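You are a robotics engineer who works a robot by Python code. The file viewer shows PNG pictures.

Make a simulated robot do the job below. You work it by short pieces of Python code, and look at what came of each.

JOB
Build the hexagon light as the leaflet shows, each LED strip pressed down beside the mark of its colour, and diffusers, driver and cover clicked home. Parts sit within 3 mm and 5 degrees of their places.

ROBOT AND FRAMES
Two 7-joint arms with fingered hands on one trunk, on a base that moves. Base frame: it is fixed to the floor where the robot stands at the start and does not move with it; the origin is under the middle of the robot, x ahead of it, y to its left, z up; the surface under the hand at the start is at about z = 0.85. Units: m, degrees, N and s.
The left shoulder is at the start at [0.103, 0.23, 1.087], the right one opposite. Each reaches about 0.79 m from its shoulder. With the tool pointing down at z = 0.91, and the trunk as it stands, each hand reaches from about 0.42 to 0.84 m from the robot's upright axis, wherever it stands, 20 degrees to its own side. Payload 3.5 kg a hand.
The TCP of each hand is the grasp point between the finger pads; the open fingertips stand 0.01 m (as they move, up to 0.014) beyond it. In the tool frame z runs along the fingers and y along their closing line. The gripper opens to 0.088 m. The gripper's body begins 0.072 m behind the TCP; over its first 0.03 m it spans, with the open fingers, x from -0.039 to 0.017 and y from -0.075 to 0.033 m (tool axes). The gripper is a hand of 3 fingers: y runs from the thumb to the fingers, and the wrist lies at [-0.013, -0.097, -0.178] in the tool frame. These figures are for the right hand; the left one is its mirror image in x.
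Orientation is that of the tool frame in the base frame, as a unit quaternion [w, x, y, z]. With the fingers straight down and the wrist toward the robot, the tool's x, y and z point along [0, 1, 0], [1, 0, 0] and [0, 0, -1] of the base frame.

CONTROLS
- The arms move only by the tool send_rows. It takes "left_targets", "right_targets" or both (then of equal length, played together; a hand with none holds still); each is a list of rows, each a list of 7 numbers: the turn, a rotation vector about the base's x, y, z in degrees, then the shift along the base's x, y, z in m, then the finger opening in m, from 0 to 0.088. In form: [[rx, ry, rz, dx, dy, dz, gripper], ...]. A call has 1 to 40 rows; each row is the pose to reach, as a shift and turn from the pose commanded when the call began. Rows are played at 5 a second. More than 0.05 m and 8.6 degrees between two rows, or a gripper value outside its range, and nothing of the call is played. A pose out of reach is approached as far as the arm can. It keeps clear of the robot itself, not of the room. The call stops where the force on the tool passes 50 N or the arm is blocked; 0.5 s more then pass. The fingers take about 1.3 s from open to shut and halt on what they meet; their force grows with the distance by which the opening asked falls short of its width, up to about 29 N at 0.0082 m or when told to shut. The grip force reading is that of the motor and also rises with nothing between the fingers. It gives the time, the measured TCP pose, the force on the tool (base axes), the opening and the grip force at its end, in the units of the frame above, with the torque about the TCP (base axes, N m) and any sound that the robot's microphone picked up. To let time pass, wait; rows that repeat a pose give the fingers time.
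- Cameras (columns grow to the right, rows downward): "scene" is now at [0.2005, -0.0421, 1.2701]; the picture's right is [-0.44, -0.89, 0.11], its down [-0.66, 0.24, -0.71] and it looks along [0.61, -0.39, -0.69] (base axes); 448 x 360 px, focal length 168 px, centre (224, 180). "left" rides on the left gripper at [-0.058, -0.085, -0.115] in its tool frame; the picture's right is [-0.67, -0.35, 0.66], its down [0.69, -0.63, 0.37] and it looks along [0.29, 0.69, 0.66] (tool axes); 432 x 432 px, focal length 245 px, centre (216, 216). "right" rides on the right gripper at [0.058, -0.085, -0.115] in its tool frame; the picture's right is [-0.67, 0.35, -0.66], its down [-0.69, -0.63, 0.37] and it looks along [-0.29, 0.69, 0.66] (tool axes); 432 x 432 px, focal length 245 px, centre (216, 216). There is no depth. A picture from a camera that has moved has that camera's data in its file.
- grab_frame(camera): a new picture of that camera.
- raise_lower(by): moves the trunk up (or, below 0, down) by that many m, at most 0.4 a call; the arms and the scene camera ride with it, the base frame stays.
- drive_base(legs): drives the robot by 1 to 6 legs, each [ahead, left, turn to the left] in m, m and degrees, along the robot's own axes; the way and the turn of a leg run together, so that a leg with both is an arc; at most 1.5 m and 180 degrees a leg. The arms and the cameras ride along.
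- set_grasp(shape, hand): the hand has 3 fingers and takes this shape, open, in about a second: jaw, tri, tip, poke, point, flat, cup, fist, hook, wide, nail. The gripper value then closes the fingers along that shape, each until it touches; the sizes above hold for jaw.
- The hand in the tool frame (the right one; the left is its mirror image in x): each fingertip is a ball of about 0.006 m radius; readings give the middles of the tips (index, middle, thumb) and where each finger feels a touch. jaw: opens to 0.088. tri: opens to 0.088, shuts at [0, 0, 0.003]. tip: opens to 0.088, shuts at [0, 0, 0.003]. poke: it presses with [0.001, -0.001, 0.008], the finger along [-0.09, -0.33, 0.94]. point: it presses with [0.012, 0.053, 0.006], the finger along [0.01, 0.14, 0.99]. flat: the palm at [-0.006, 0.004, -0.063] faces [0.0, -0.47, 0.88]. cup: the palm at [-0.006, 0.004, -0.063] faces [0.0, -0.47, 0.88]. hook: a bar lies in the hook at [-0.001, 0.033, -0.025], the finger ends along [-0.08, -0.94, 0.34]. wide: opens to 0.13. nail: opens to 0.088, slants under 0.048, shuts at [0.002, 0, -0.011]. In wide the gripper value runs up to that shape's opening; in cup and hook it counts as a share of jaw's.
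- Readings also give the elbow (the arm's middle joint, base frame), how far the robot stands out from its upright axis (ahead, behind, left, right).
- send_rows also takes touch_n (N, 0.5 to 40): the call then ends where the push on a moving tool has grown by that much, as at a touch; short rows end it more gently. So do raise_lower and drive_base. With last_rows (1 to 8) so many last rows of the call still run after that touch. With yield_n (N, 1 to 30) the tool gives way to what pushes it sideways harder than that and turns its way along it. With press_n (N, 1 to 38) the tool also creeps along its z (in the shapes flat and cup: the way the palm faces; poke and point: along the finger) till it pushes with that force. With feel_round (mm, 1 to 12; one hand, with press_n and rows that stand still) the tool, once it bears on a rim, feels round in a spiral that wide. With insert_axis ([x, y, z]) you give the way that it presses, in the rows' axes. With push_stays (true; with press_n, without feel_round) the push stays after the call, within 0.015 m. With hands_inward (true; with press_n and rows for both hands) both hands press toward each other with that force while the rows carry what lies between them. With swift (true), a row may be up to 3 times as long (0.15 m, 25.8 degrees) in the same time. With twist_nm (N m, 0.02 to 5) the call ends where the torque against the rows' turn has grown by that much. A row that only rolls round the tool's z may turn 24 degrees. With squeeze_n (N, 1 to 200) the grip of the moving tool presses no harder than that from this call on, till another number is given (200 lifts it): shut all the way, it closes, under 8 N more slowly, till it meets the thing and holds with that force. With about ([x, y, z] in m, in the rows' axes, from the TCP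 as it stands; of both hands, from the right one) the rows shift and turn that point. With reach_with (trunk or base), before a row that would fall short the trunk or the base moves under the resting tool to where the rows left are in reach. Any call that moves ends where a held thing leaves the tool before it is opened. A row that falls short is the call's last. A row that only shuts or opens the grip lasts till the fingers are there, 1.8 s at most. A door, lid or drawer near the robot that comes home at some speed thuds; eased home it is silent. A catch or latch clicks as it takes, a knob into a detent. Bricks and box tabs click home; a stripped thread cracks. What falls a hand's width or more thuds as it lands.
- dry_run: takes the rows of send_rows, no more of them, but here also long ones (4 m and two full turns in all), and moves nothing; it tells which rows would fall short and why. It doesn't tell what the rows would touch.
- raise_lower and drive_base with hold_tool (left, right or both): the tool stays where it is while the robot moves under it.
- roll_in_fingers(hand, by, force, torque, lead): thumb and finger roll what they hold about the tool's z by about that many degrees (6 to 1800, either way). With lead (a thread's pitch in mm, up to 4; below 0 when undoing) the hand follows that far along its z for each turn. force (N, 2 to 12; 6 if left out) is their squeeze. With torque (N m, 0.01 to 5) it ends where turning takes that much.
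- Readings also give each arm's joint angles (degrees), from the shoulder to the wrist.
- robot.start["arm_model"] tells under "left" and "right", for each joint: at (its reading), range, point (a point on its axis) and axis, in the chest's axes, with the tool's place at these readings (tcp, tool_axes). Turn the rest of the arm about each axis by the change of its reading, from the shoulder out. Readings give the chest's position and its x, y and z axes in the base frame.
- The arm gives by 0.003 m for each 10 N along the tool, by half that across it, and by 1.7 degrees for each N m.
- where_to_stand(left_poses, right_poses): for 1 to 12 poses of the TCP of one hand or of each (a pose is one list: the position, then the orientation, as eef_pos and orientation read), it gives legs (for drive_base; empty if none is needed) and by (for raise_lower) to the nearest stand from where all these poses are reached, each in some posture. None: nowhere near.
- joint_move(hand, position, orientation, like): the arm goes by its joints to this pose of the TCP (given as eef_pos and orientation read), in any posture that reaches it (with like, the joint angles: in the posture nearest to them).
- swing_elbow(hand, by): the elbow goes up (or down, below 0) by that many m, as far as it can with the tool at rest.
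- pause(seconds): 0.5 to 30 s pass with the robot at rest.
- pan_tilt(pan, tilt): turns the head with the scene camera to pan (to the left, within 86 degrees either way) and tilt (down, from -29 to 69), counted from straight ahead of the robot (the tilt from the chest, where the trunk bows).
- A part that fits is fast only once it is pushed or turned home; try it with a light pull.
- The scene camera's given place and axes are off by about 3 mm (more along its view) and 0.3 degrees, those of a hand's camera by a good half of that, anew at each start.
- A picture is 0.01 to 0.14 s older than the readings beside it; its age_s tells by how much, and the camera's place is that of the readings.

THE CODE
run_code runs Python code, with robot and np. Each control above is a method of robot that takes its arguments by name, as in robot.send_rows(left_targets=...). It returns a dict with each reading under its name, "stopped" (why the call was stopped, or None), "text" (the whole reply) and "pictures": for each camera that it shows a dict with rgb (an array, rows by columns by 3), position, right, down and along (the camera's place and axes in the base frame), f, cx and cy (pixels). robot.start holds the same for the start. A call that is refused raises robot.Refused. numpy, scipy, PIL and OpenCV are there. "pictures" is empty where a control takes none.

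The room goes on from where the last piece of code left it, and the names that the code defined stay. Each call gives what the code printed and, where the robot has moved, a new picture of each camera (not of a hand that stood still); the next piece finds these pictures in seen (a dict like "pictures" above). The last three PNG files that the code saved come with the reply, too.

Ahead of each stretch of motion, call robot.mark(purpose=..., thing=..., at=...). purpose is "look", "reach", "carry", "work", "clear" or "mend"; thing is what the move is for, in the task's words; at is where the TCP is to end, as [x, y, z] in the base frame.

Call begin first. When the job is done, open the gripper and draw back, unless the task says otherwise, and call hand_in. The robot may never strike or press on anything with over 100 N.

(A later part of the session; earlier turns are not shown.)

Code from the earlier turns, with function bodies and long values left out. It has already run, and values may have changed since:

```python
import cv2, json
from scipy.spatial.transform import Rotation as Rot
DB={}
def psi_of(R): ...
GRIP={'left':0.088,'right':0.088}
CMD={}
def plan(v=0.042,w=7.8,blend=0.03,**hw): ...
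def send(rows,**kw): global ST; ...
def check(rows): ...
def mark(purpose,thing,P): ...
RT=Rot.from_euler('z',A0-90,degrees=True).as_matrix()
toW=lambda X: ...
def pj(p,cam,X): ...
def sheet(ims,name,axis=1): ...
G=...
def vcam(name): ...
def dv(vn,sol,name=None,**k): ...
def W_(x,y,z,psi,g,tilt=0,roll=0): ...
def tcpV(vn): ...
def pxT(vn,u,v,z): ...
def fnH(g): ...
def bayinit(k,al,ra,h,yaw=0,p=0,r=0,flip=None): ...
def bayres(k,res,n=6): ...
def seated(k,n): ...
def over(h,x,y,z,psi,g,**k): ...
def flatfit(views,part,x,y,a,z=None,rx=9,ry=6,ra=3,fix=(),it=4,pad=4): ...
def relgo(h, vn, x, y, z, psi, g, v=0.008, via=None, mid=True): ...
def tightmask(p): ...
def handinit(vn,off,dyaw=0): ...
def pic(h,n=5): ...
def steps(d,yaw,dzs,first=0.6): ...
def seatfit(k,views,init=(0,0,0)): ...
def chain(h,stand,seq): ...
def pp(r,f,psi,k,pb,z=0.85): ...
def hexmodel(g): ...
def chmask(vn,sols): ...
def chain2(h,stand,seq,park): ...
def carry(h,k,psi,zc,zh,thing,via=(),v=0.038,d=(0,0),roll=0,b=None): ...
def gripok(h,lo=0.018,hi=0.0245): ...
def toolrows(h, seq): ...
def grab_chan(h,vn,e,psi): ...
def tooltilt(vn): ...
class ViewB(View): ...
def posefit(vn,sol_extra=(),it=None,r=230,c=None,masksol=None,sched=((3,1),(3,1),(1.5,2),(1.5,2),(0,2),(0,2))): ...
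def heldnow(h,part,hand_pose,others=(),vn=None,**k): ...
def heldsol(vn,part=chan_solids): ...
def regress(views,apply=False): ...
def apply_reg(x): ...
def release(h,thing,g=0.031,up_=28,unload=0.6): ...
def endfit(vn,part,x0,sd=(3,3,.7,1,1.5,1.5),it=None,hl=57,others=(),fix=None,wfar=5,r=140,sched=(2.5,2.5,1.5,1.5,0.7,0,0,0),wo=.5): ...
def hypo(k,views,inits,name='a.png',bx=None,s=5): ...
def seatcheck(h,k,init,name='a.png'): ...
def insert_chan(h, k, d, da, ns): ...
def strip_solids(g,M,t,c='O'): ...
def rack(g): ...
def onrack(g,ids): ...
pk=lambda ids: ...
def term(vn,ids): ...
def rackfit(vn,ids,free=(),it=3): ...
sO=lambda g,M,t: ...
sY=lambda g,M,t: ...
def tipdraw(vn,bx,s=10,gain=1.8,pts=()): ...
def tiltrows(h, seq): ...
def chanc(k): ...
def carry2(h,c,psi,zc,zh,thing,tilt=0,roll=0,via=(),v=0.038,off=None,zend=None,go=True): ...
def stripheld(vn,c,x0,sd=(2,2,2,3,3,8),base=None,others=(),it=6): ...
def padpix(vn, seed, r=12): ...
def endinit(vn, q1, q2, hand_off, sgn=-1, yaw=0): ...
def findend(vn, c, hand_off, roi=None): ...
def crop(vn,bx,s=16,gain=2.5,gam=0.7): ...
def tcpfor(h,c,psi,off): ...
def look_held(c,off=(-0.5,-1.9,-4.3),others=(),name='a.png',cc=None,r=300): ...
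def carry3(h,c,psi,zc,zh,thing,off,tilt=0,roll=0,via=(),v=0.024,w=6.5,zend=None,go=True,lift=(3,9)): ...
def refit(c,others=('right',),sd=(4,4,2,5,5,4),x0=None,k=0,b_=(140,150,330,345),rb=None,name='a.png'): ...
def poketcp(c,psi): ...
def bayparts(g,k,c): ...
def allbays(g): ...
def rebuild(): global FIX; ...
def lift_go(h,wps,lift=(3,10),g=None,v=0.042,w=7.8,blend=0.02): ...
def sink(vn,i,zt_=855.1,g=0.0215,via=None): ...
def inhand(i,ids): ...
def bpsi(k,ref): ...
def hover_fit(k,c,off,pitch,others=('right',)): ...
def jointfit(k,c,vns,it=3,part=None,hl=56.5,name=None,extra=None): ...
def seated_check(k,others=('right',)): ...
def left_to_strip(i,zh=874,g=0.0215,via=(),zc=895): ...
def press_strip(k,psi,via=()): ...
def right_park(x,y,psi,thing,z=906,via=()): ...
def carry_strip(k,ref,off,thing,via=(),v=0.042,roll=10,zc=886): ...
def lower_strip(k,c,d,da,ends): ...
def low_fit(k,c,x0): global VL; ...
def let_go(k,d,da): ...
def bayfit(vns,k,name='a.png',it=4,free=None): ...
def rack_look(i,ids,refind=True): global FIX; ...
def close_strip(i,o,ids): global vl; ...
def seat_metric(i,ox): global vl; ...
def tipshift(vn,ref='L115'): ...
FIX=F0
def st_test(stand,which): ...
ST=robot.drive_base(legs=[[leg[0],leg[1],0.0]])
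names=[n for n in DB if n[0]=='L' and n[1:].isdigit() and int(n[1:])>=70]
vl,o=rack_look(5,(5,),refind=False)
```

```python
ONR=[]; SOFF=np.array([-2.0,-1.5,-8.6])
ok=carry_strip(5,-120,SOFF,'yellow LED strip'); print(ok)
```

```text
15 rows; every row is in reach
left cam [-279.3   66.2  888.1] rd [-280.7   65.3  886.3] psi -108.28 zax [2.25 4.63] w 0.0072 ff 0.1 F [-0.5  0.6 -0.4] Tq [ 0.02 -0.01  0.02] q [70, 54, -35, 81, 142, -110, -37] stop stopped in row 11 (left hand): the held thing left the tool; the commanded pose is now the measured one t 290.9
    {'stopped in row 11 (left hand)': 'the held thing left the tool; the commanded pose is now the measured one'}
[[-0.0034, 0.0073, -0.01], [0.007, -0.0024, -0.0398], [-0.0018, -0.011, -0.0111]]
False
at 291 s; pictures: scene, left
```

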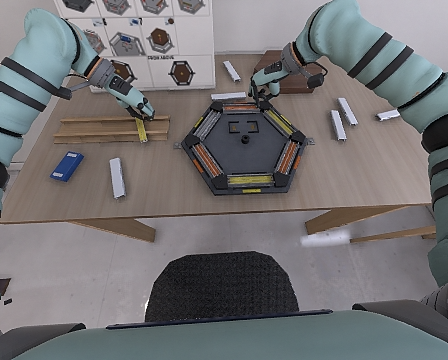

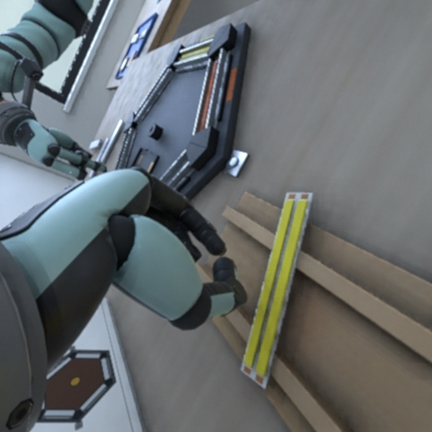

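```python
print({k:round(float(v),2) for k,v in G.items() if k.startswith('k_') or k.startswith('s_')})
vl=pic('left'); F0=FIX; FIX=F0+rack(G)
try: posefit(vl,(),c=np.array([-150,30,865.]),r=420)
finally: FIX=F0
sheet([dv(vl,rack(G),s=4,gain=1.5,bx=(190,170,400,420))],'a.png')
```

```text
{'s_hl': 56.5, 's_hw': 9.44, 's_t': 1.09, 's_bl': 51.0, 's_bh': 1.05, 's_bi': 1.44, 's_bo': 7.39, 's_z': 864.41, 'k_f1': 41.7, 'k_f2': 97.59, 'k_w': 4.92, 'k_b0': 19.5, 'k_b1': 110.0, 'k_zb': 853.0, 'k_r0': -545.0, 'k_r1': -227.5, 'k_a': -0.2}
at 291 s; pictures: a.png
```

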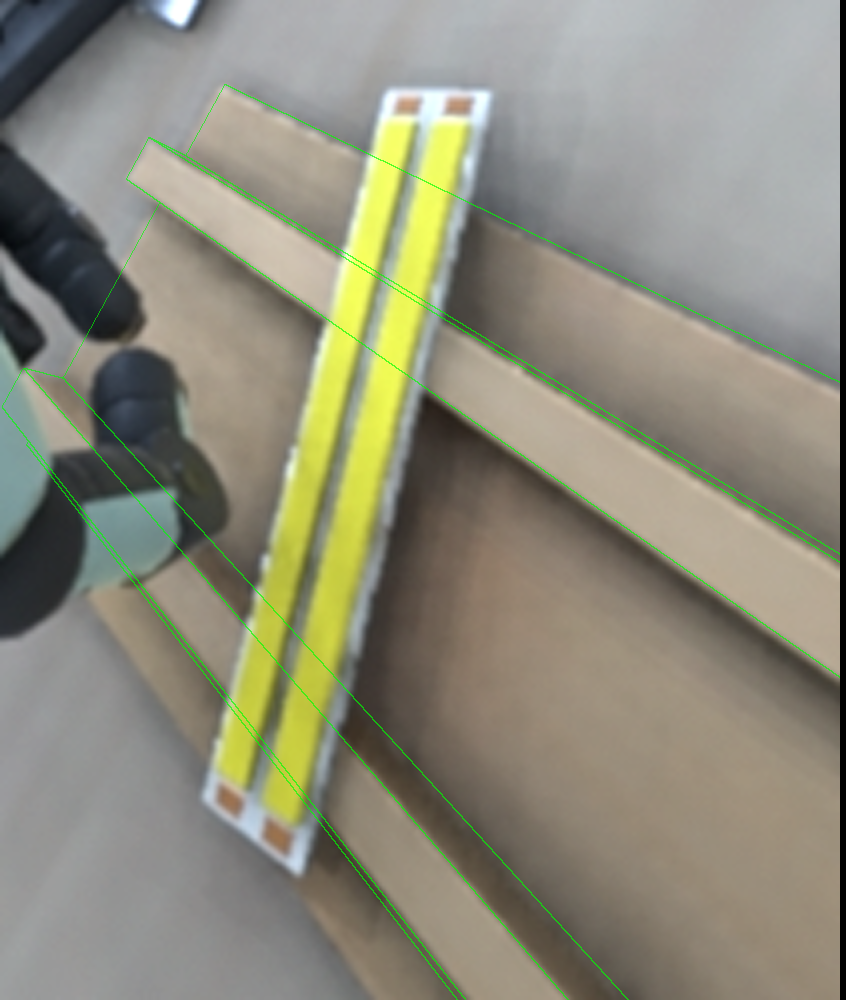

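```python
c4=np.array([pxT(vl,190+u/4,170+v/4,865.5) for u,v in [(386,90),(493,92),(303,876),(203,798)]]); print(c4.round(1))
cen=c4.mean(0); u=(c4[2]+c4[3]-c4[0]-c4[1])/2; print(cen,np.linalg.norm(u),np.degrees(np.arctan2(u[1],u[0])))
G['s5x'],G['s5y'],G['s5a']=cen[0],cen[1],np.degrees(np.arctan2(u[1],u[0])); ONR=[5]
vl,o=rack_look(5,(5,))
sheet([dv(vl,rack(G)+onrack(G,[5]),s=4,gain=1.5,bx=(190,170,400,420))],'a.png')
```

```text
[[-276.5    9.4  865.5]
 [-294.5    3.7  865.5]
 [-330.1  109.6  865.5]
 [-312.4  115.5  865.5]]
[-303.3633   59.5398  865.5   ] 111.80174148555543 108.62588348915014
fit [-303.17   59.58  108.58] last [ 0.01 -0.01  0.01] rms [6.7]
s5x=-303.52(0.10) s5y=59.88(0.08) s5a=108.58(0.04)
rms ['L157 6.5', 'L157 8.2'] last step 0.10
L157 [ 0.47  0.1  -0.68 -0.08  0.03  0.06]
tcp [-280.22   66.13  888.02]
L157 strip in hand [-15.28 -20.41  22.11] yaw 36.84
at 291 s; pictures: a.png
```

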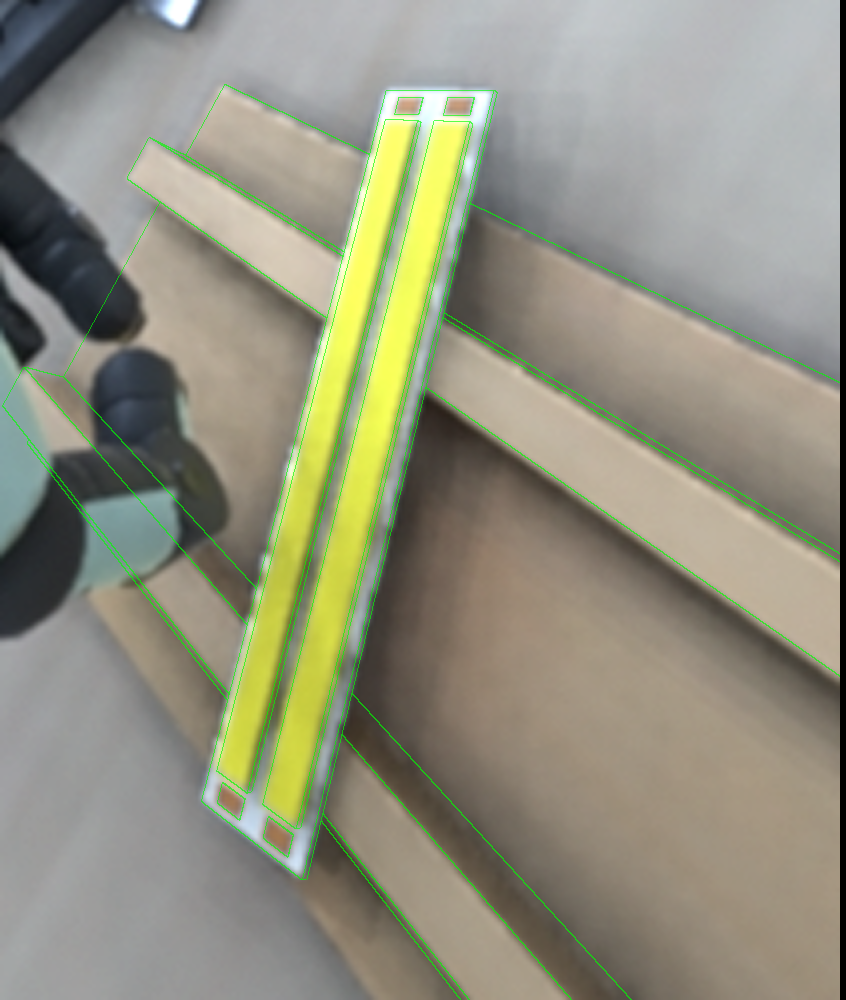

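```python
for n in ['L70','L71','L72','L75','L78','L80','L84','L86','L95','L96','L97','L98','L101','L114','L115','L116','L119','L125','L126','L127','L130','L136','L137','L139','L140','L143','L152','L155','L156']:
    if n not in DB: continue
    s=DB[n]['st']; 
    try:
        t=np.array(s['left_fingertips'])*1000; tc=s.get('left_touch')
        tc=[None if x is None else tuple(round(v*1000,1) for v in x) for x in tc] if tc else None
        print(n,'t %.1f w %.1f ff %.1f'%(s['time_s'],s['left_width']*1000,s['left_finger_force']),'I',t[0].round(1),'T',t[2].round(1),'touch',tc and (tc[0],tc[2]))
    except Exception as e: print(n,type(s),e)
```

```text
L70 t 156.3 w 15.2 ff 1.4 I [ -2.   12.7 -10.6] T [ -2.  -15.8 -12.9] touch ((0.9, 8.0, -5.7), (2.5, -10.0, -5.6))
L71 t 160.3 w 14.5 ff 1.6 I [ -2.   12.7 -10.6] T [ -1.4 -14.5 -11.3] touch ((1.6, 8.7, -5.3), (2.1, -9.7, -5.5))
L72 t 163.2 w 4.6 ff 0.0 I [ -3.1   6.1 -10.9] T [ -2.   -8.7 -11.4] touch None
L75 t 164.5 w 24.3 ff 0.1 I [ -0.9  17.9 -10. ] T [ -0.8 -19.1 -11.9] touch None
L78 t 169.1 w 5.4 ff 0.1 I [-3.6  7.4 -9.5] T [ -1.7  -8.5 -11.5] touch None
L80 t 171.3 w 24.3 ff 0.1 I [ -2.5  17.8 -10.5] T [ -1.7 -17.6 -11.6] touch (None, (0.8, -13.2, -5.8))
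L84 t 175.5 w 15.8 ff 1.4 I [-2.  13.3 -9.7] T [ -0.1 -14.9 -11.8] touch ((-1.6, 8.8, -9.6), (-0.7, -11.9, -7.8))
L86 t 176.3 w 16.1 ff 0.4 I [-2.  13.3 -9.7] T [ -2.2 -15.3 -11.7] touch ((-0.9, 8.8, -8.0), (-0.6, -12.4, -7.1))
L95 t 196.2 w 22.1 ff 0.0 I [ -2.   17.3 -10.6] T [ -2.2 -17.2 -12. ] touch None
L96 t 197.4 w 16.6 ff 1.1 I [-1.4 13.3 -9.8] T [ -2.8 -17.2 -12.1] touch ((-2.5, 9.1, -9.7), (-2.5, -9.8, -11.4))
L97 t 198.6 w 16.0 ff 0.7 I [-1.4 13.3 -9.8] T [ -2.2 -15.1 -11.7] touch ((-2.5, 9.2, -9.7), (-1.4, -9.9, -11.7))
L98 t 201.5 w 16.0 ff 1.2 I [-1.4 13.3 -9.8] T [ -2.2 -15.1 -11.7] touch ((-1.5, 9.3, -10.5), (-1.8, -10.2, -12.0))
L101 t 202.6 w 15.9 ff 1.0 I [ -2.1  13.9 -11.3] T [ -2.2 -15.1 -11.7] touch ((-3.9, 9.1, -7.6), (-1.8, -10.4, -12.2))
L114 t 224.4 w 21.1 ff 0.1 I [ -2.2  15.3 -11.4] T [ -2.6 -16.4 -12. ] touch None
L115 t 225.3 w 17.3 ff 1.4 I [-2.3 13.4 -9.6] T [ -2.4 -16.  -12.4] touch ((-2.4, 9.5, -11.1), (-2.7, -10.4, -11.3))
L116 t 230.4 w 15.8 ff 1.2 I [ -2.4  14.2 -10.2] T [ -1.9 -15.1 -12. ] touch ((-1.8, 8.8, -10.2), (-1.8, -9.2, -12.4))
L119 t 231.5 w 16.1 ff 1.8 I [ -1.9  13.3 -10.5] T [ -1.9 -15.1 -12. ] touch ((-4.2, 10.8, -6.3), (-3.2, -10.4, -12.6))
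L125 t 242.3 w 22.2 ff 0.0 I [ -1.8  16.2 -10.7] T [ -1.9 -18.  -12.6] touch None
L126 t 243.7 w 17.1 ff 1.3 I [ -1.8  13.7 -11. ] T [ -2.  -16.2 -11.5] touch ((-2.8, 7.9, -10.7), (-1.8, -10.4, -12.3))
L127 t 247.9 w 15.7 ff 1.4 I [-2.1 13.3 -9.8] T [ -1.8 -14.9 -10.6] touch ((-2.1, 9.0, -9.8), (-1.6, -9.2, -10.4))
L130 t 249.0 w 15.8 ff 1.0 I [ -2.2  12.9 -10.4] T [ -1.8 -14.9 -10.6] touch ((-4.8, 8.5, -7.4), (-2.1, -9.7, -11.8))
L136 t 262.5 w 22.2 ff 0.1 I [ -2.3  16.  -11.1] T [ -0.8 -17.8 -10.8] touch None
L137 t 263.6 w 16.8 ff 1.7 I [ -2.2  13.1 -10.3] T [ -1.5 -16.6 -12.1] touch ((-2.1, 8.3, -11.0), (-1.3, -9.6, -12.7))
L139 t 265.8 w 15.3 ff 1.8 I [-1.8 11.6 -9.4] T [ -2.1 -16.2 -10.8] touch ((-1.5, 7.5, -9.7), (-3.4, -11.7, -11.0))
L140 t 269.9 w 14.8 ff 1.5 I [-1.8 11.6 -9.4] T [ -2.1 -16.2 -10.8] touch ((-1.6, 7.7, -10.3), (-1.6, -9.5, -11.0))
L143 t 271.0 w 14.9 ff 0.9 I [-1.8 11.6 -9.4] T [ -2.1 -16.2 -10.8] touch ((-3.2, 7.6, -7.8), (-1.4, -10.7, -10.9))
L152 t 286.7 w 15.8 ff 1.6 I [ -2.2  13.4 -10.5] T [ -1.6 -15.7 -11.6] touch ((-2.1, 9.2, -12.9), (-0.7, -10.5, -12.7))
L155 t 288.4 w 15.2 ff 1.8 I [ -2.3  12.9 -10.3] T [ -2.9 -15.4 -11.9] touch ((-2.2, 8.6, -10.6), (-1.4, -10.8, -10.9))
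L156 t 290.9 w 7.2 ff 0.1 I [ -3.4   7.3 -10. ] T [ -1.8 -11.  -11.1] touch None
at 291 s; pictures: none, as the robot has not moved
```

```python
TL=-2.0
def tcp_at(c,psi,off,tilt=0,roll=0):
    R=RT.T@W_(0,0,0,psi,0,tilt,roll)[1]; return np.array(c,float)-R@np.array(off,float)
def rel_to(h,vn,wps,v=0.008,w=7.8,blend=0.004):
    P,R=tcpV(vn); CMD[h]=(toW(P),RT@R)
    try: return plan(v=v,w=w,blend=blend,**{h:wps})
    finally: CMD.pop(h)
psi=G['s5a']-180; T=tcp_at([G['s5x'],G['s5y'],G['s_z']],psi,(-2.0,-1.35,-9.2),TL); print(T)
GRIP['left']=0.0215
rows=rel_to('left',vl,[W_(T[0],T[1],876,psi,0.0215,TL),W_(T[0],T[1],868,psi,0.0215,TL)],v=0.015)
o=check(rows)
if 'every row' in o['text']:
    mark('mend','yellow LED strip',toW(T)); send(rows); vl,o=rack_look(5,(5,))
```

```text
[-302.5745   62.3081  855.2655]
7 rows; every row is in reach
left cam [-302.5   61.3  867.3] rd [-303.2   62.1  867. ] psi -71.07 zax [1.87 0.55] w 0.0205 ff 0.1 F [ 0.7 -0.1  0.3] Tq [0.01 0.04 0.05] q [58, 63, -32, 95, 122, -84, -12] stop None t 292.8
fit [-303.84   59.63  108.61] last [ 0.  0. -0.] rms [6.5]
s5x=-304.02(0.09) s5y=59.56(0.08) s5a=108.60(0.08)
rms ['L158 6.6', 'L158 5.5'] last step 0.03
L158 [-1.25  1.05 -1.09 -0.11  0.14  0.04]
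tcp [-304.18   61.95  868.14]
L158 strip in hand [-2.31 -0.74  3.71] yaw -0.32
at 293 s; pictures: scene, left
```

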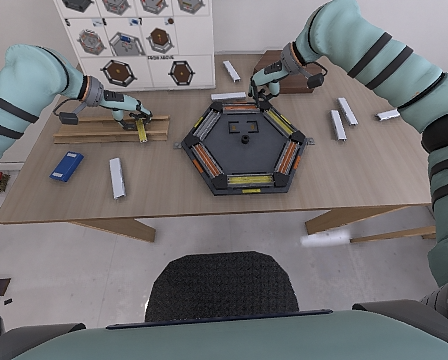

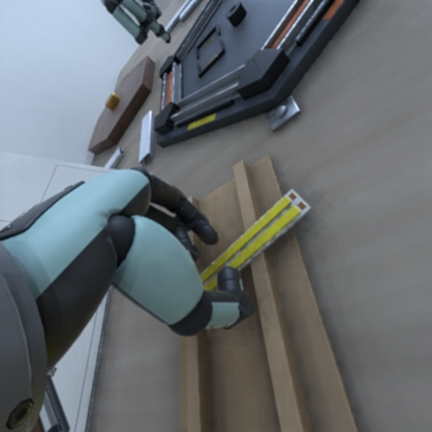

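```python
psi=G['s5a']-180; T=tcp_at([G['s5x'],G['s5y'],G['s_z']],psi,(-2.0,-1.35,-9.0),TL); print(T)
rows=rel_to('left',vl,[W_(T[0],T[1],863,psi,0.0215,TL),W_(T[0],T[1],T[2],psi,0.0215,TL)],v=0.005)
send(rows,touch_n=3); vl,o=rack_look(5,(5,),refind=False)
```

```text
[-303.084    61.9881  855.4654]
left cam [-302.3   62.7  855.9] rd [-302.3   61.9  854.9] psi -71.60 zax [1.85 0.52] w 0.0206 ff 0.2 F [-0.4  0.2  1. ] Tq [-0.02  0.02 -0.03] q [58, 62, -32, 94, 121, -84, -14] stop None t 294.0
    {'left_touch': [None, None, [-0.0031, -0.0366, -0.01]]}
k_a=-0.20(0.00)
rms ['L159 6.6', 'L159 5.5'] last step 0.00
L159 [-0.42  0.71 -1.2  -0.05  0.15  0.09]
tcp [-303.75   62.5   856.37]
L159 strip in hand [-2.72 -0.93 -8.07] yaw 0.29
at 294 s; pictures: scene, left
```

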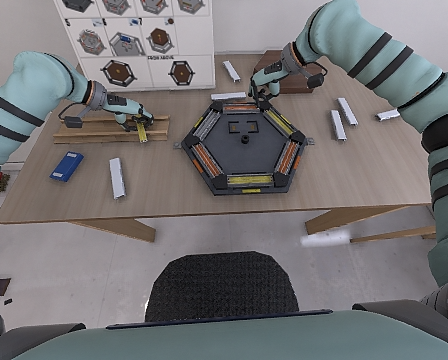

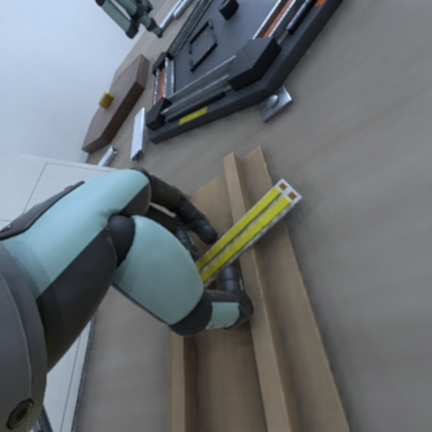

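```python
T=tcp_at([G['s5x'],G['s5y'],G['s_z']],psi,(-2.1,-1.35,-8.8),-0.4)
rows=rel_to('left',vl,[W_(T[0],T[1],T[2],psi,0.0185,-0.4)],v=0.005); r=rows['left_targets'][-1]; print(np.round(r,4))
send({'left_targets':[r[:6]+[0.0185],r[:6]+[0.0]]},squeeze_n=1.5); print(ST['left_fingertips'])
vl,o=rack_look(5,(5,),refind=False); q,m=seat_metric(5,o[0])
```

```text
[ 1.3418 -0.2329  0.2965 -0.0006 -0.0002 -0.0008  0.0185]
left cam [-301.2   61.   854.8] rd [-301.5   62.6  854.8] psi -71.15 zax [0.79 0.51] w 0.0202 ff 2.1 F [0.8 0.6 0.7] Tq [ 0.01  0.01 -0.02] q [58, 62, -32, 95, 120, -84, -12] stop None t 299.3
    {'left_touch': [None, None, [-0.003, -0.0348, -0.0103]]}
[[-0.0021, 0.0147, -0.0111], [0.007, -0.0026, -0.0421], [-0.0015, -0.0164, -0.0116]]
k_a=-0.20(0.00)
rms ['L160 6.9', 'L160 5.6'] last step 0.00
L160 [-1.61  2.27 -2.26 -0.04  0.24  0.05]
tcp [-304.34   61.62  856.1 ]
L160 strip in hand [-2.04 -0.26 -8.32] yaw -0.16
   in hand [-2.02 -1.2  -9.45] yaw -0.02 last [-0.05 -0.01  0.06  0.07  0.08 -0.02] sd [0.25 0.14 0.3  0.44 0.52 0.72]
  seat metric 4.61 roll -0.1
at 303 s; pictures: scene
```

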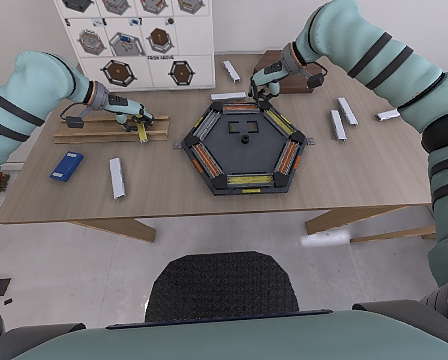

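```python
P,R=tcpV(vl); Rn=Rot.from_rotvec(RT@R[:,0]*np.radians(1.0)).as_rotvec(degrees=True)
r=[float(v) for v in Rn]+[float(v) for v in RT@(R[:,0]*0.3+np.array([0,0,0.35]))/1000]
send({'left_targets':[r+[0.0],r+[0.0],r+[0.0]]},squeeze_n=1.5); print(ST['left_fingertips'])
vl=pic('left')
```

```text
left cam [-302.6   61.2  853.9] rd [-301.9   62.5  854.7] psi -71.14 zax [-0.24 -0.11] w 0.0197 ff 1.5 F [-1.   0.5 -0.2] Tq [ 0.   -0.03  0.  ] q [59, 62, -33, 95, 120, -85, -11] stop None t 305.3
    {'left_mean force': [-0.03, -0.36, 0.46], 'right_mean force': [-0.01, -0.19, -0.43]}
[[-0.0021, 0.0147, -0.0111], [0.007, -0.0026, -0.0421], [-0.0015, -0.0164, -0.0116]]
at 306 s; pictures: scene
```

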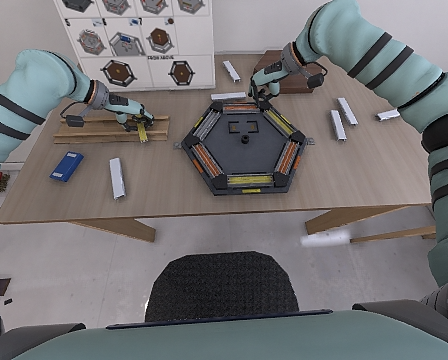

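```python
vl,o=rack_look(5,(5,),refind=False)
sheet([dv('L155',[],s=8,gain=1.8,bx=(180,210,280,320)),dv(vl,[],s=8,gain=1.8,bx=(180,210,280,320))],'a.png')
```

```text
k_a=-0.20(0.00)
rms ['L163 6.9', 'L163 5.6'] last step 0.00
L163 [-1.82  1.34 -2.63  0.02  0.22  0.07]
tcp [-304.94   61.62  856.06]
L163 strip in hand [-2.27  0.15 -8.35] yaw -0.13
at 306 s; pictures: a.png
```

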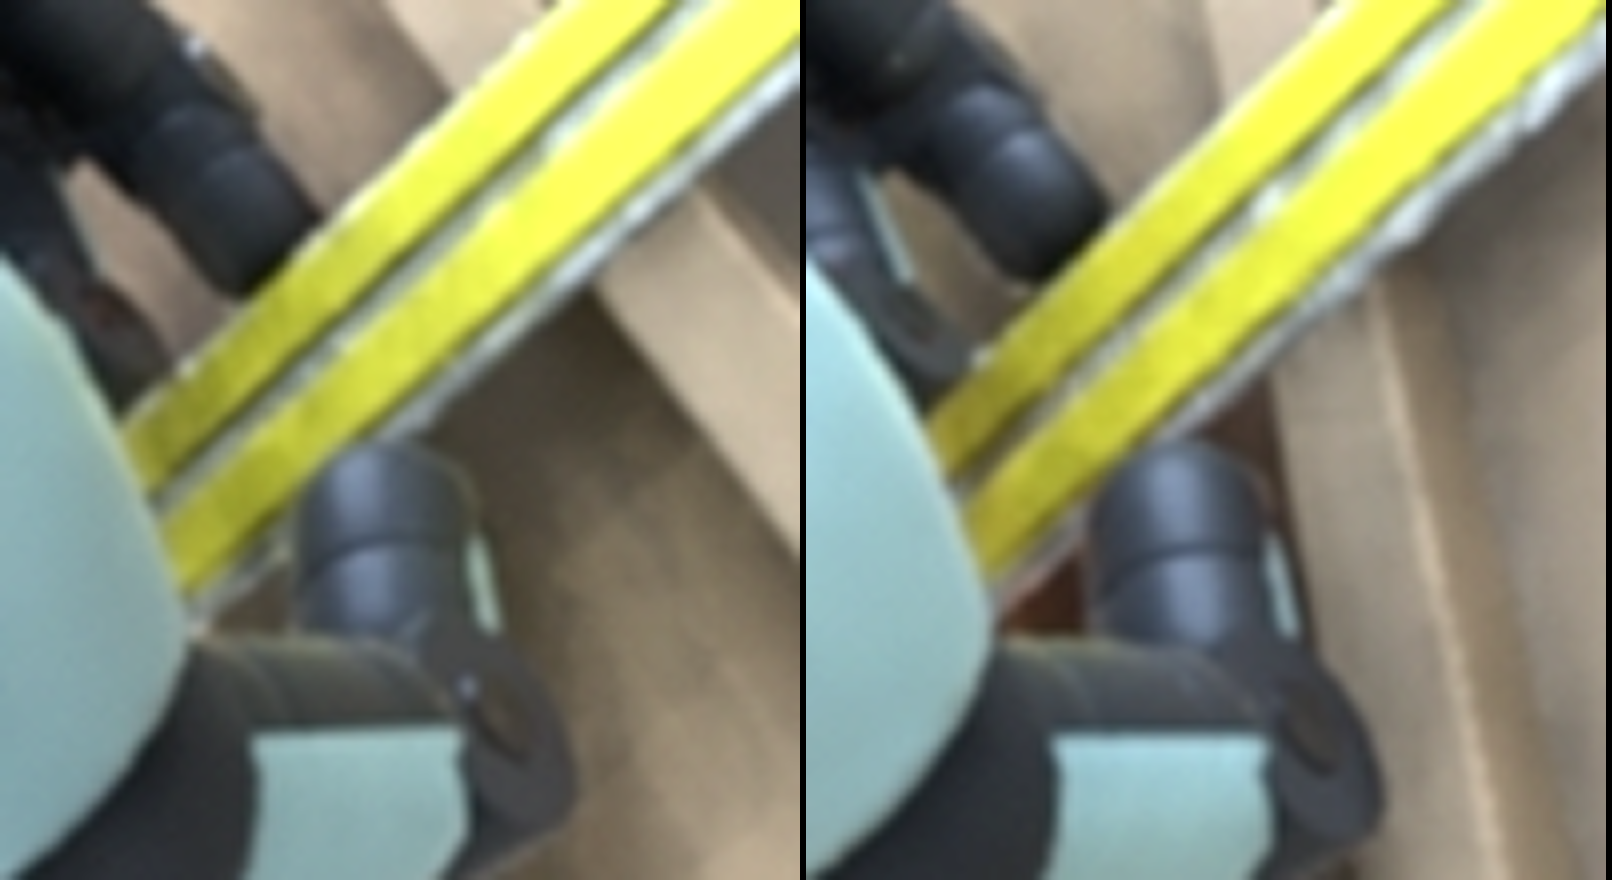

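```python
mark('reach','yellow LED strip',toW([-303,62,855.6]))
send(toolrows('left',[(0,0,0,0.0205),(0,0,0,0.0)]),squeeze_n=1.6); print(ST['left_fingertips'])
q,m=seat_metric(5,-2.1)
```

```text
left cam [-302.5   61.3  854. ] rd [-301.9   62.6  854.9] psi -71.12 zax [-0.22 -0.1 ] w 0.0167 ff 2.0 F [ 0.5 -0.1 -0.1] Tq [-0.    0.01  0.02] q [59, 62, -33, 95, 120, -85, -12] stop None t 307.1
    {'left_mean force': [-0.04, 0.17, 0.45], 'left_touch': [[-0.0023, 0.008, -0.01], None, [-0.0017, -0.0101, -0.011]], 'right_mean force': [0.02, -0.07, -0.01]}
[[-0.0024, 0.0127, -0.0112], [0.007, -0.0026, -0.0421], [-0.0009, -0.0166, -0.0109]]
   in hand [-2.38 -1.52 -9.11] yaw -1.12 last [-0.01  0.    0.01  0.04  0.04 -0.  ] sd [0.28 0.14 0.35 0.4  0.51 0.8 ]
  seat metric 4.16 roll 1.5
at 307 s; pictures: scene, left
```

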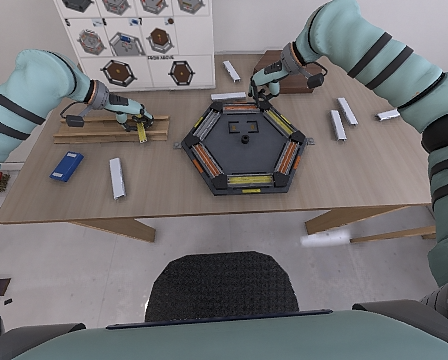

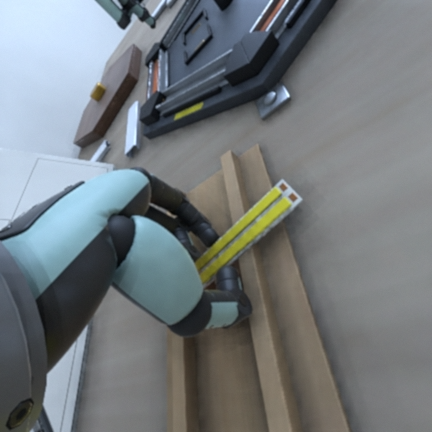

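```python
ONR=[]; SOFF=np.array([-2.3,-1.5,-8.6])
ok=carry_strip(5,-120,SOFF,'yellow LED strip'); print(ok)
if ok:
    vl,d,da=hover_fit(5,'Y',SOFF,8); VL=vl
    d,da,ends=jointfit(5,'Y',[vl,'R%d'%(int(vl[1:])+1)],name='a.png')
```

```text
13 rows; every row is in reach
left cam [-105.1   65.2  876.3] rd [-106.3   64.4  876.2] psi -119.40 zax [4.9  8.68] w 0.0151 ff 0.9 F [-0.4 -0.4  0.7] Tq [ 0.02  0.04 -0.03] q [79, 34, -42, 77, 129, -102, -38] stop None t 310.8
    {'left_touch': [[-0.0022, 0.0081, -0.0094], None, [-0.0014, -0.0106, -0.011]]}
[[-0.0017, 0.0139, -0.0102], [0.007, -0.0026, -0.0421], [-0.0017, -0.0151, -0.0104]]
True
search 0.95 [-107.1   64.7  885.7 -119.5    8.     0. ]
L166 ['R167'] tcp [-105.35   64.67  877.1 ]
   in hand [-1.28 -1.16 -8.39] yaw 0.45 last [-0.08 -0.31 -0.06 -0.04  0.04  0.25] sd [0.17 0.21 0.15 0.18 0.17 0.77]
bay 5 along 1.61 radial 0.19 above plate 24.29 yaw 1.20 pitch 8.71 roll 0.40
   ends (along,radial,height): [[57.45, 1.36, 32.85], [-54.23, -0.98, 15.74]]
   channel at [-1.18, 0.48, 0.1]
  channel [-0.62, -0.16, 0.08] | part vs channel [ 1.33  0.27 24.04] yaw 1.23 pitch 8.83 roll 0.16 near [-54.49  -0.92  15.36] far [57.14  1.47 32.71] | in hand [-2.31 -1.1  -8.25]
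at 311 s; pictures: scene, left, a.png
```

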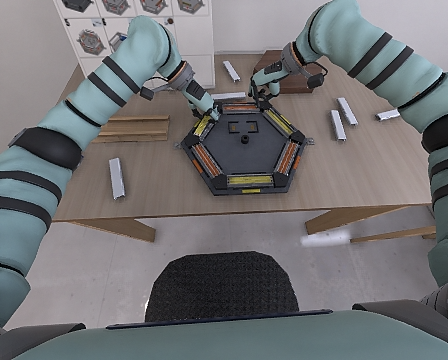

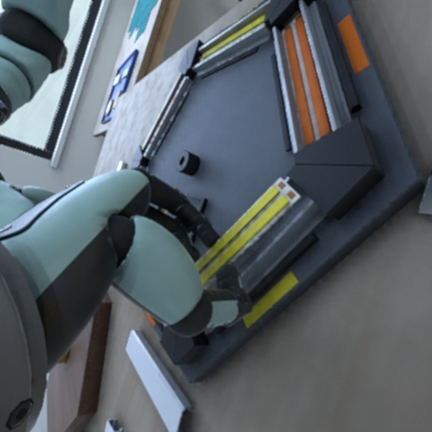

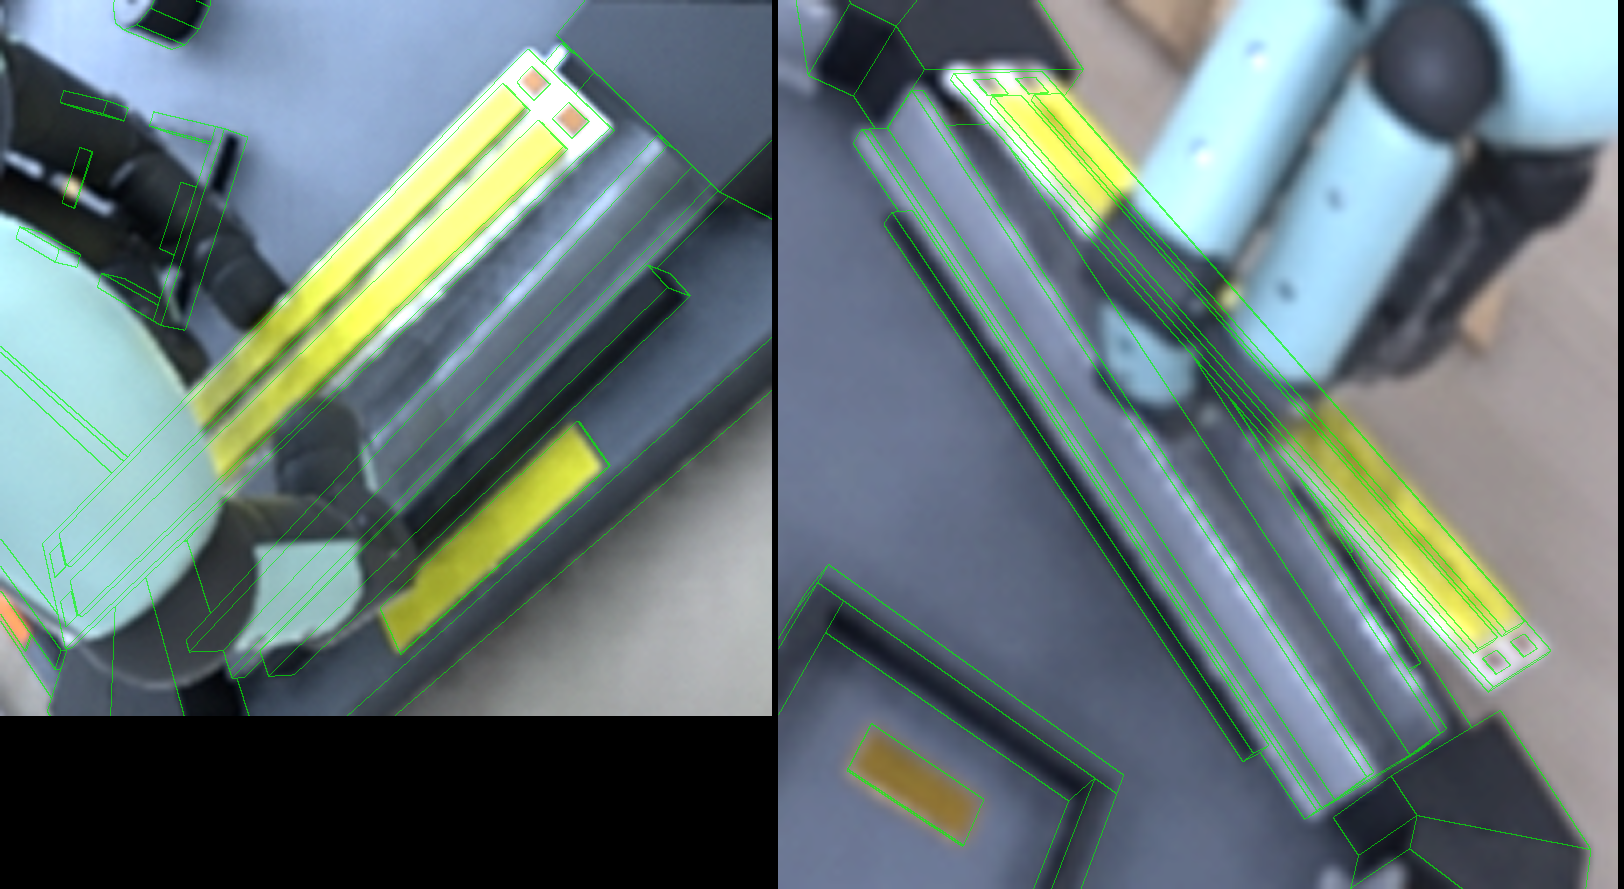

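```python
x0=lower_strip(5,'Y',d,da,ends); d,da,ends=low_fit(5,'Y',x0)
```

```text
shift -1.49 -0.27 -7.99 yaw -1.23
left cam [-107.4   62.2  869.6] rd [-106.3   62.5  870.2] psi -120.88 zax [5.09 8.79] w 0.0151 ff 1.3 F [-0.1 -0.6  0.4] Tq [ 0.04 -0.01 -0.01] q [78, 33, -42, 77, 128, -103, -40] stop None t 311.8
    {'left_touch': [[-0.0026, 0.0088, -0.0086], None, [-0.002, -0.0098, -0.011]]}
L168 ['R169'] tcp [-105.17   62.67  869.84]
   in hand [-2.62 -1.03 -8.14] yaw 0.34 last [-0.    0.01  0.04 -0.01  0.05 -0.06] sd [0.14 0.11 0.14 0.15 0.15 0.61]
bay 5 along -1.31 radial -1.06 above plate 16.54 yaw -0.40 pitch 9.01 roll -0.43
   ends (along,radial,height): [[54.49, -1.45, 25.39], [-57.12, -0.67, 7.69]]
   channel at [-0.62, -0.16, 0.08]
  channel [-0.56, -0.12, 0.12] | part vs channel [-0.69 -0.91 16.49] yaw -0.52 pitch 8.98 roll -0.21 near [-56.5   -0.41   7.66] far [55.11 -1.42 25.31] | in hand [-2.62 -0.95 -8.06]
at 312 s; pictures: scene, left, a.png
```

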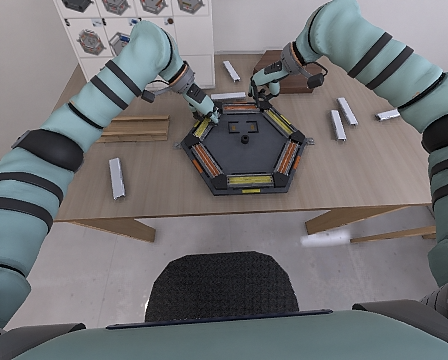

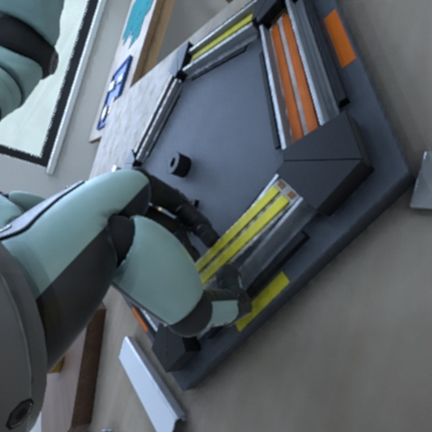

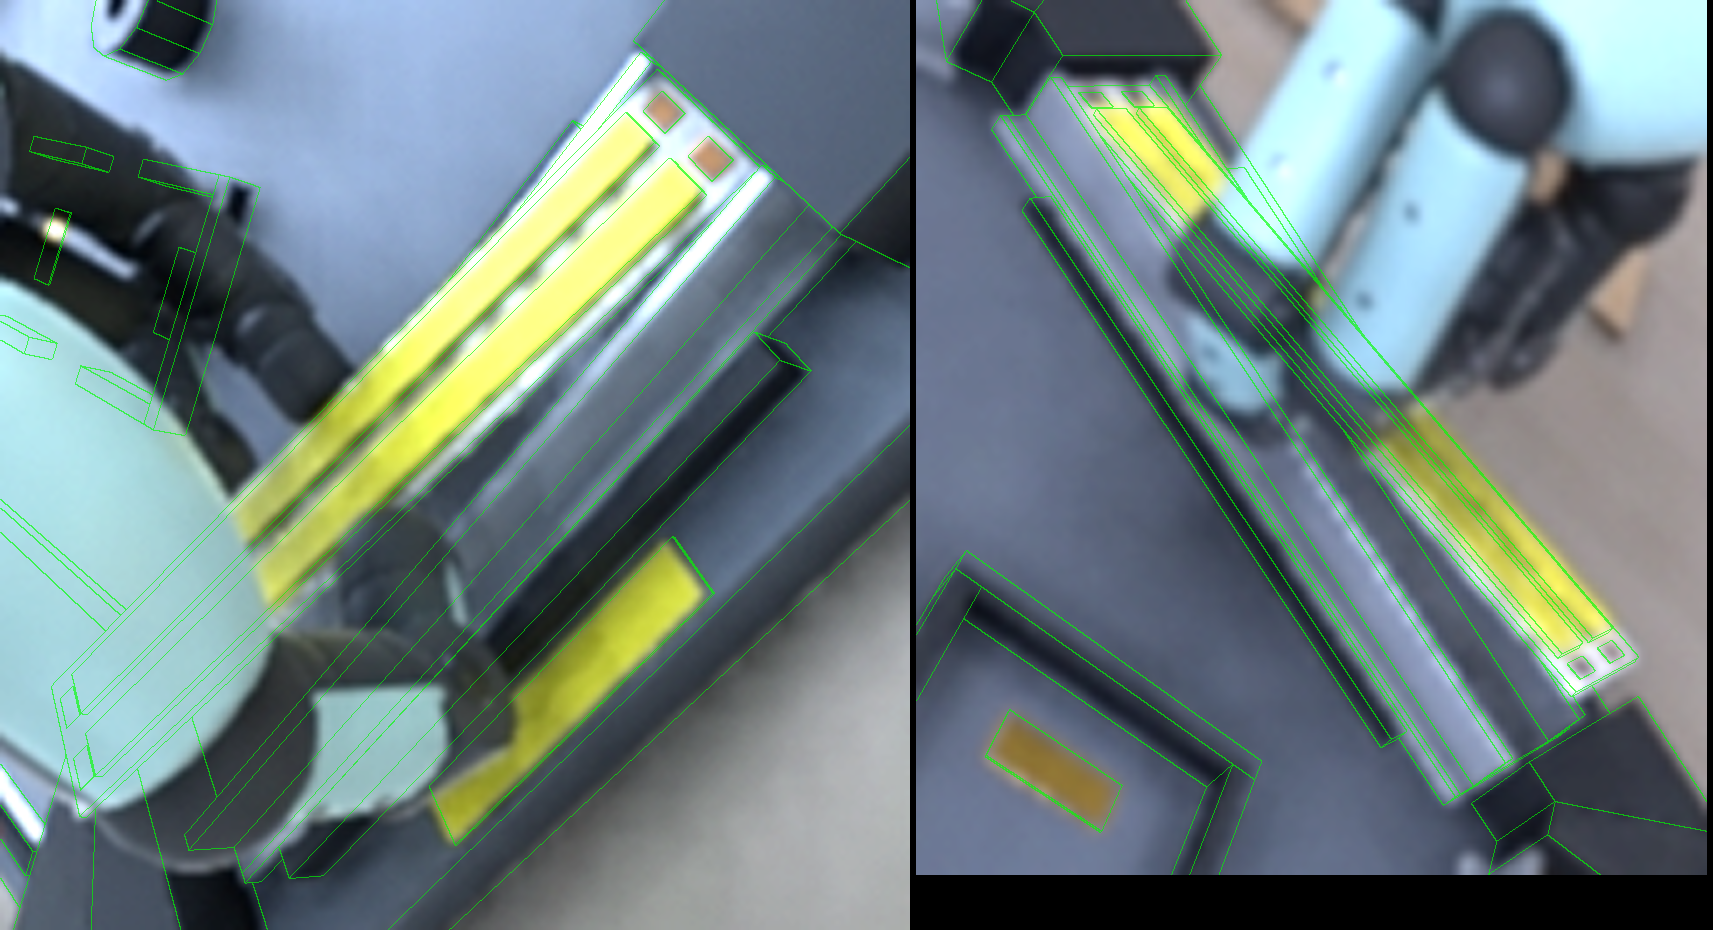

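```python
let_go(5,d*0.7,da*0.8)
```

```text
left cam [-106.    62.9  870.9] rd [-106.9   62.8  870.6] psi -120.28 zax [5.12 8.83] w 0.021 ff 0.1 F [-0.2 -0.5 -0.3] Tq [-0.03 -0.03  0.  ] q [78, 33, -42, 77, 128, -102, -40] stop None t 312.9
b5x=-0.65(0.12) b5y=-0.29(0.04) b5a=-0.09(0.05) t5x=0.32(0.16) t5y=0.42(0.12) t5a=0.25(0.13) t5z=1.12(0.12)
rms ['L170 7.7', 'L170 6.2', 'R171 5.7', 'R171 3.0'] last step 0.06
at 313 s; pictures: scene, left, a.png
```

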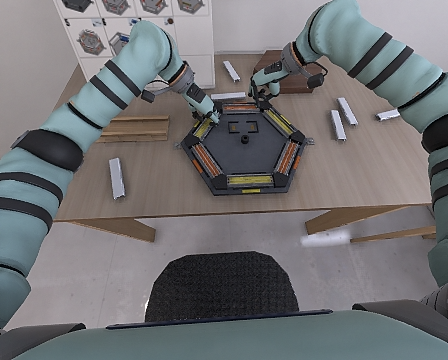

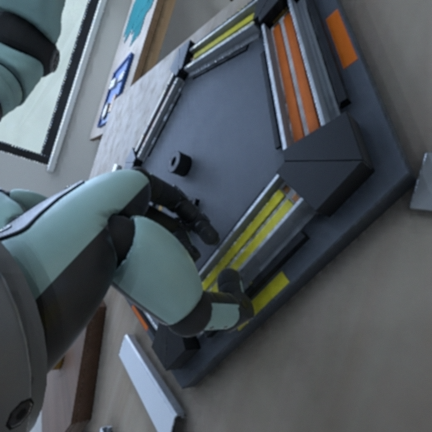

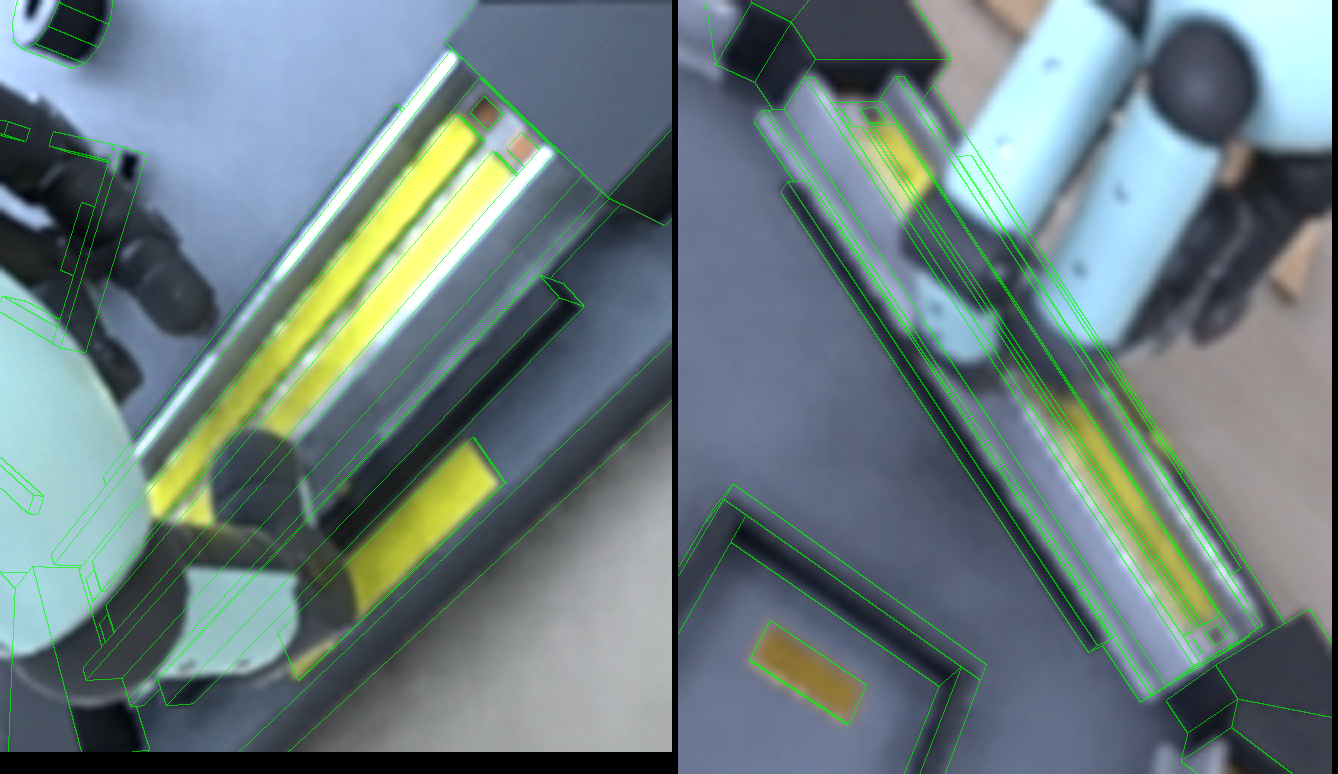

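```python
DI={1:(-340,-98,109),2:(-36,190,4),3:(-17,327,109),4:(290,50,83),5:(338,107,90),6:(487,92,15)}
cands=[]
for n,p in DB.items():
    if n[0] not in 'LR': continue
    try: cam=vcam(n)
    except Exception: continue
    for i,(x,y,a) in DI.items():
        for s in (1,-1):
            u=np.array([np.cos(np.radians(a)),np.sin(np.radians(a)),0])*s; E=np.array([x,y,853.])+57*u
            q,z=pj(p,cam,E[None])[:2]; q=q[0]; v=cam[0]-E; dist=np.linalg.norm(v)
            if (cam[1].T@(E-cam[0]))[2]>20 and 12<q[0]<420 and 12<q[1]<420 and v@u>0:
                hm=p.get('hmask'); 
                if hm is not None and hm[int(q[1]),int(q[0])]: continue
                cands.append((dist/np.sqrt(max(v@u/dist,1e-3)),n,i,s,q.round(0),round(dist),round(float(v@u/dist),2)))
cands.sort(key=lambda c:c[0])
for c in cands[:40]: print(c[1:])
```

```text
('L58', 1, 1, array([414., 122.]), 153, 0.53)
('L59', 1, 1, array([414., 125.]), 154, 0.52)
('L60', 1, 1, array([415., 131.]), 157, 0.51)
('L137', 1, 1, array([357., 100.]), 166, 0.54)
('L136', 1, 1, array([355., 100.]), 168, 0.53)
('L57', 1, 1, array([420., 135.]), 162, 0.5)
('L139', 1, 1, array([355., 103.]), 169, 0.53)
('L138', 1, 1, array([355., 103.]), 170, 0.53)
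('L61', 1, 1, array([418., 146.]), 169, 0.48)
('L135', 1, 1, array([370., 121.]), 184, 0.51)
('R122', 4, -1, array([211., 358.]), 221, 0.61)
('R120', 4, -1, array([211., 358.]), 221, 0.61)
('R118', 4, -1, array([211., 358.]), 221, 0.61)
('R109', 4, -1, array([212., 359.]), 222, 0.62)
('L114', 1, 1, array([297.,  73.]), 212, 0.55)
('L115', 1, 1, array([297.,  73.]), 212, 0.55)
('L111', 1, 1, array([302.,  82.]), 208, 0.52)
('L86', 3, -1, array([180., 165.]), 273, 0.88)
('L84', 3, -1, array([179., 167.]), 273, 0.88)
('L88', 3, -1, array([180., 165.]), 273, 0.88)
('R31', 6, -1, array([120., 114.]), 197, 0.46)
('L113', 1, 1, array([304.,  83.]), 210, 0.52)
('R49', 5, -1, array([302., 356.]), 248, 0.71)
('L80', 3, -1, array([209., 126.]), 268, 0.83)
('L82', 3, -1, array([210., 127.]), 267, 0.83)
('L78', 3, -1, array([217., 128.]), 269, 0.82)
('L110', 1, 1, array([288.,  77.]), 221, 0.51)
('R26', 3, -1, array([252., 165.]), 268, 0.73)
('L108', 1, 1, array([288.,  76.]), 223, 0.51)
('L107', 1, 1, array([290.,  77.]), 222, 0.5)
('L112', 1, 1, array([290.,  78.]), 224, 0.51)
('R24', 3, -1, array([254., 160.]), 274, 0.75)
('R23', 3, -1, array([247., 158.]), 275, 0.73)
('R22', 3, -1, array([247., 158.]), 276, 0.73)
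('R21', 3, -1, array([244., 161.]), 276, 0.72)
('R19', 3, -1, array([245., 168.]), 277, 0.72)
('R44', 5, -1, array([166.,  40.]), 309, 0.84)
('R9', 2, 1, array([217.,  90.]), 267, 0.61)
('R25', 3, -1, array([237., 173.]), 288, 0.71)
('R10', 2, 1, array([218.,  89.]), 267, 0.61)
at 313 s; pictures: none, as the robot has not moved
```

```python
def zoom(n,u,v,r=28,s=10,gain=1.5):
    im=np.asarray(DB[n]['rgb'],float); im=np.pad(im,((60,60),(60,60),(0,0)))[v-r+60:v+r+60,u-r+60:u+r+60]
    return cv2.resize(np.clip(im*gain,0,255).astype(np.uint8),None,fx=s,fy=s,interpolation=cv2.INTER_CUBIC)
a=sheet([zoom('L58',408,118,s=11),zoom('L137',357,97,s=11),zoom('L135',370,118,s=11)],None)
b=sheet([zoom('L86',180,165,s=11),zoom('R122',211,358,s=11),zoom('R49',302,356,s=11)],None)
sheet([a,b],'a.png',axis=0)
```

```text
at 313 s; pictures: a.png
```

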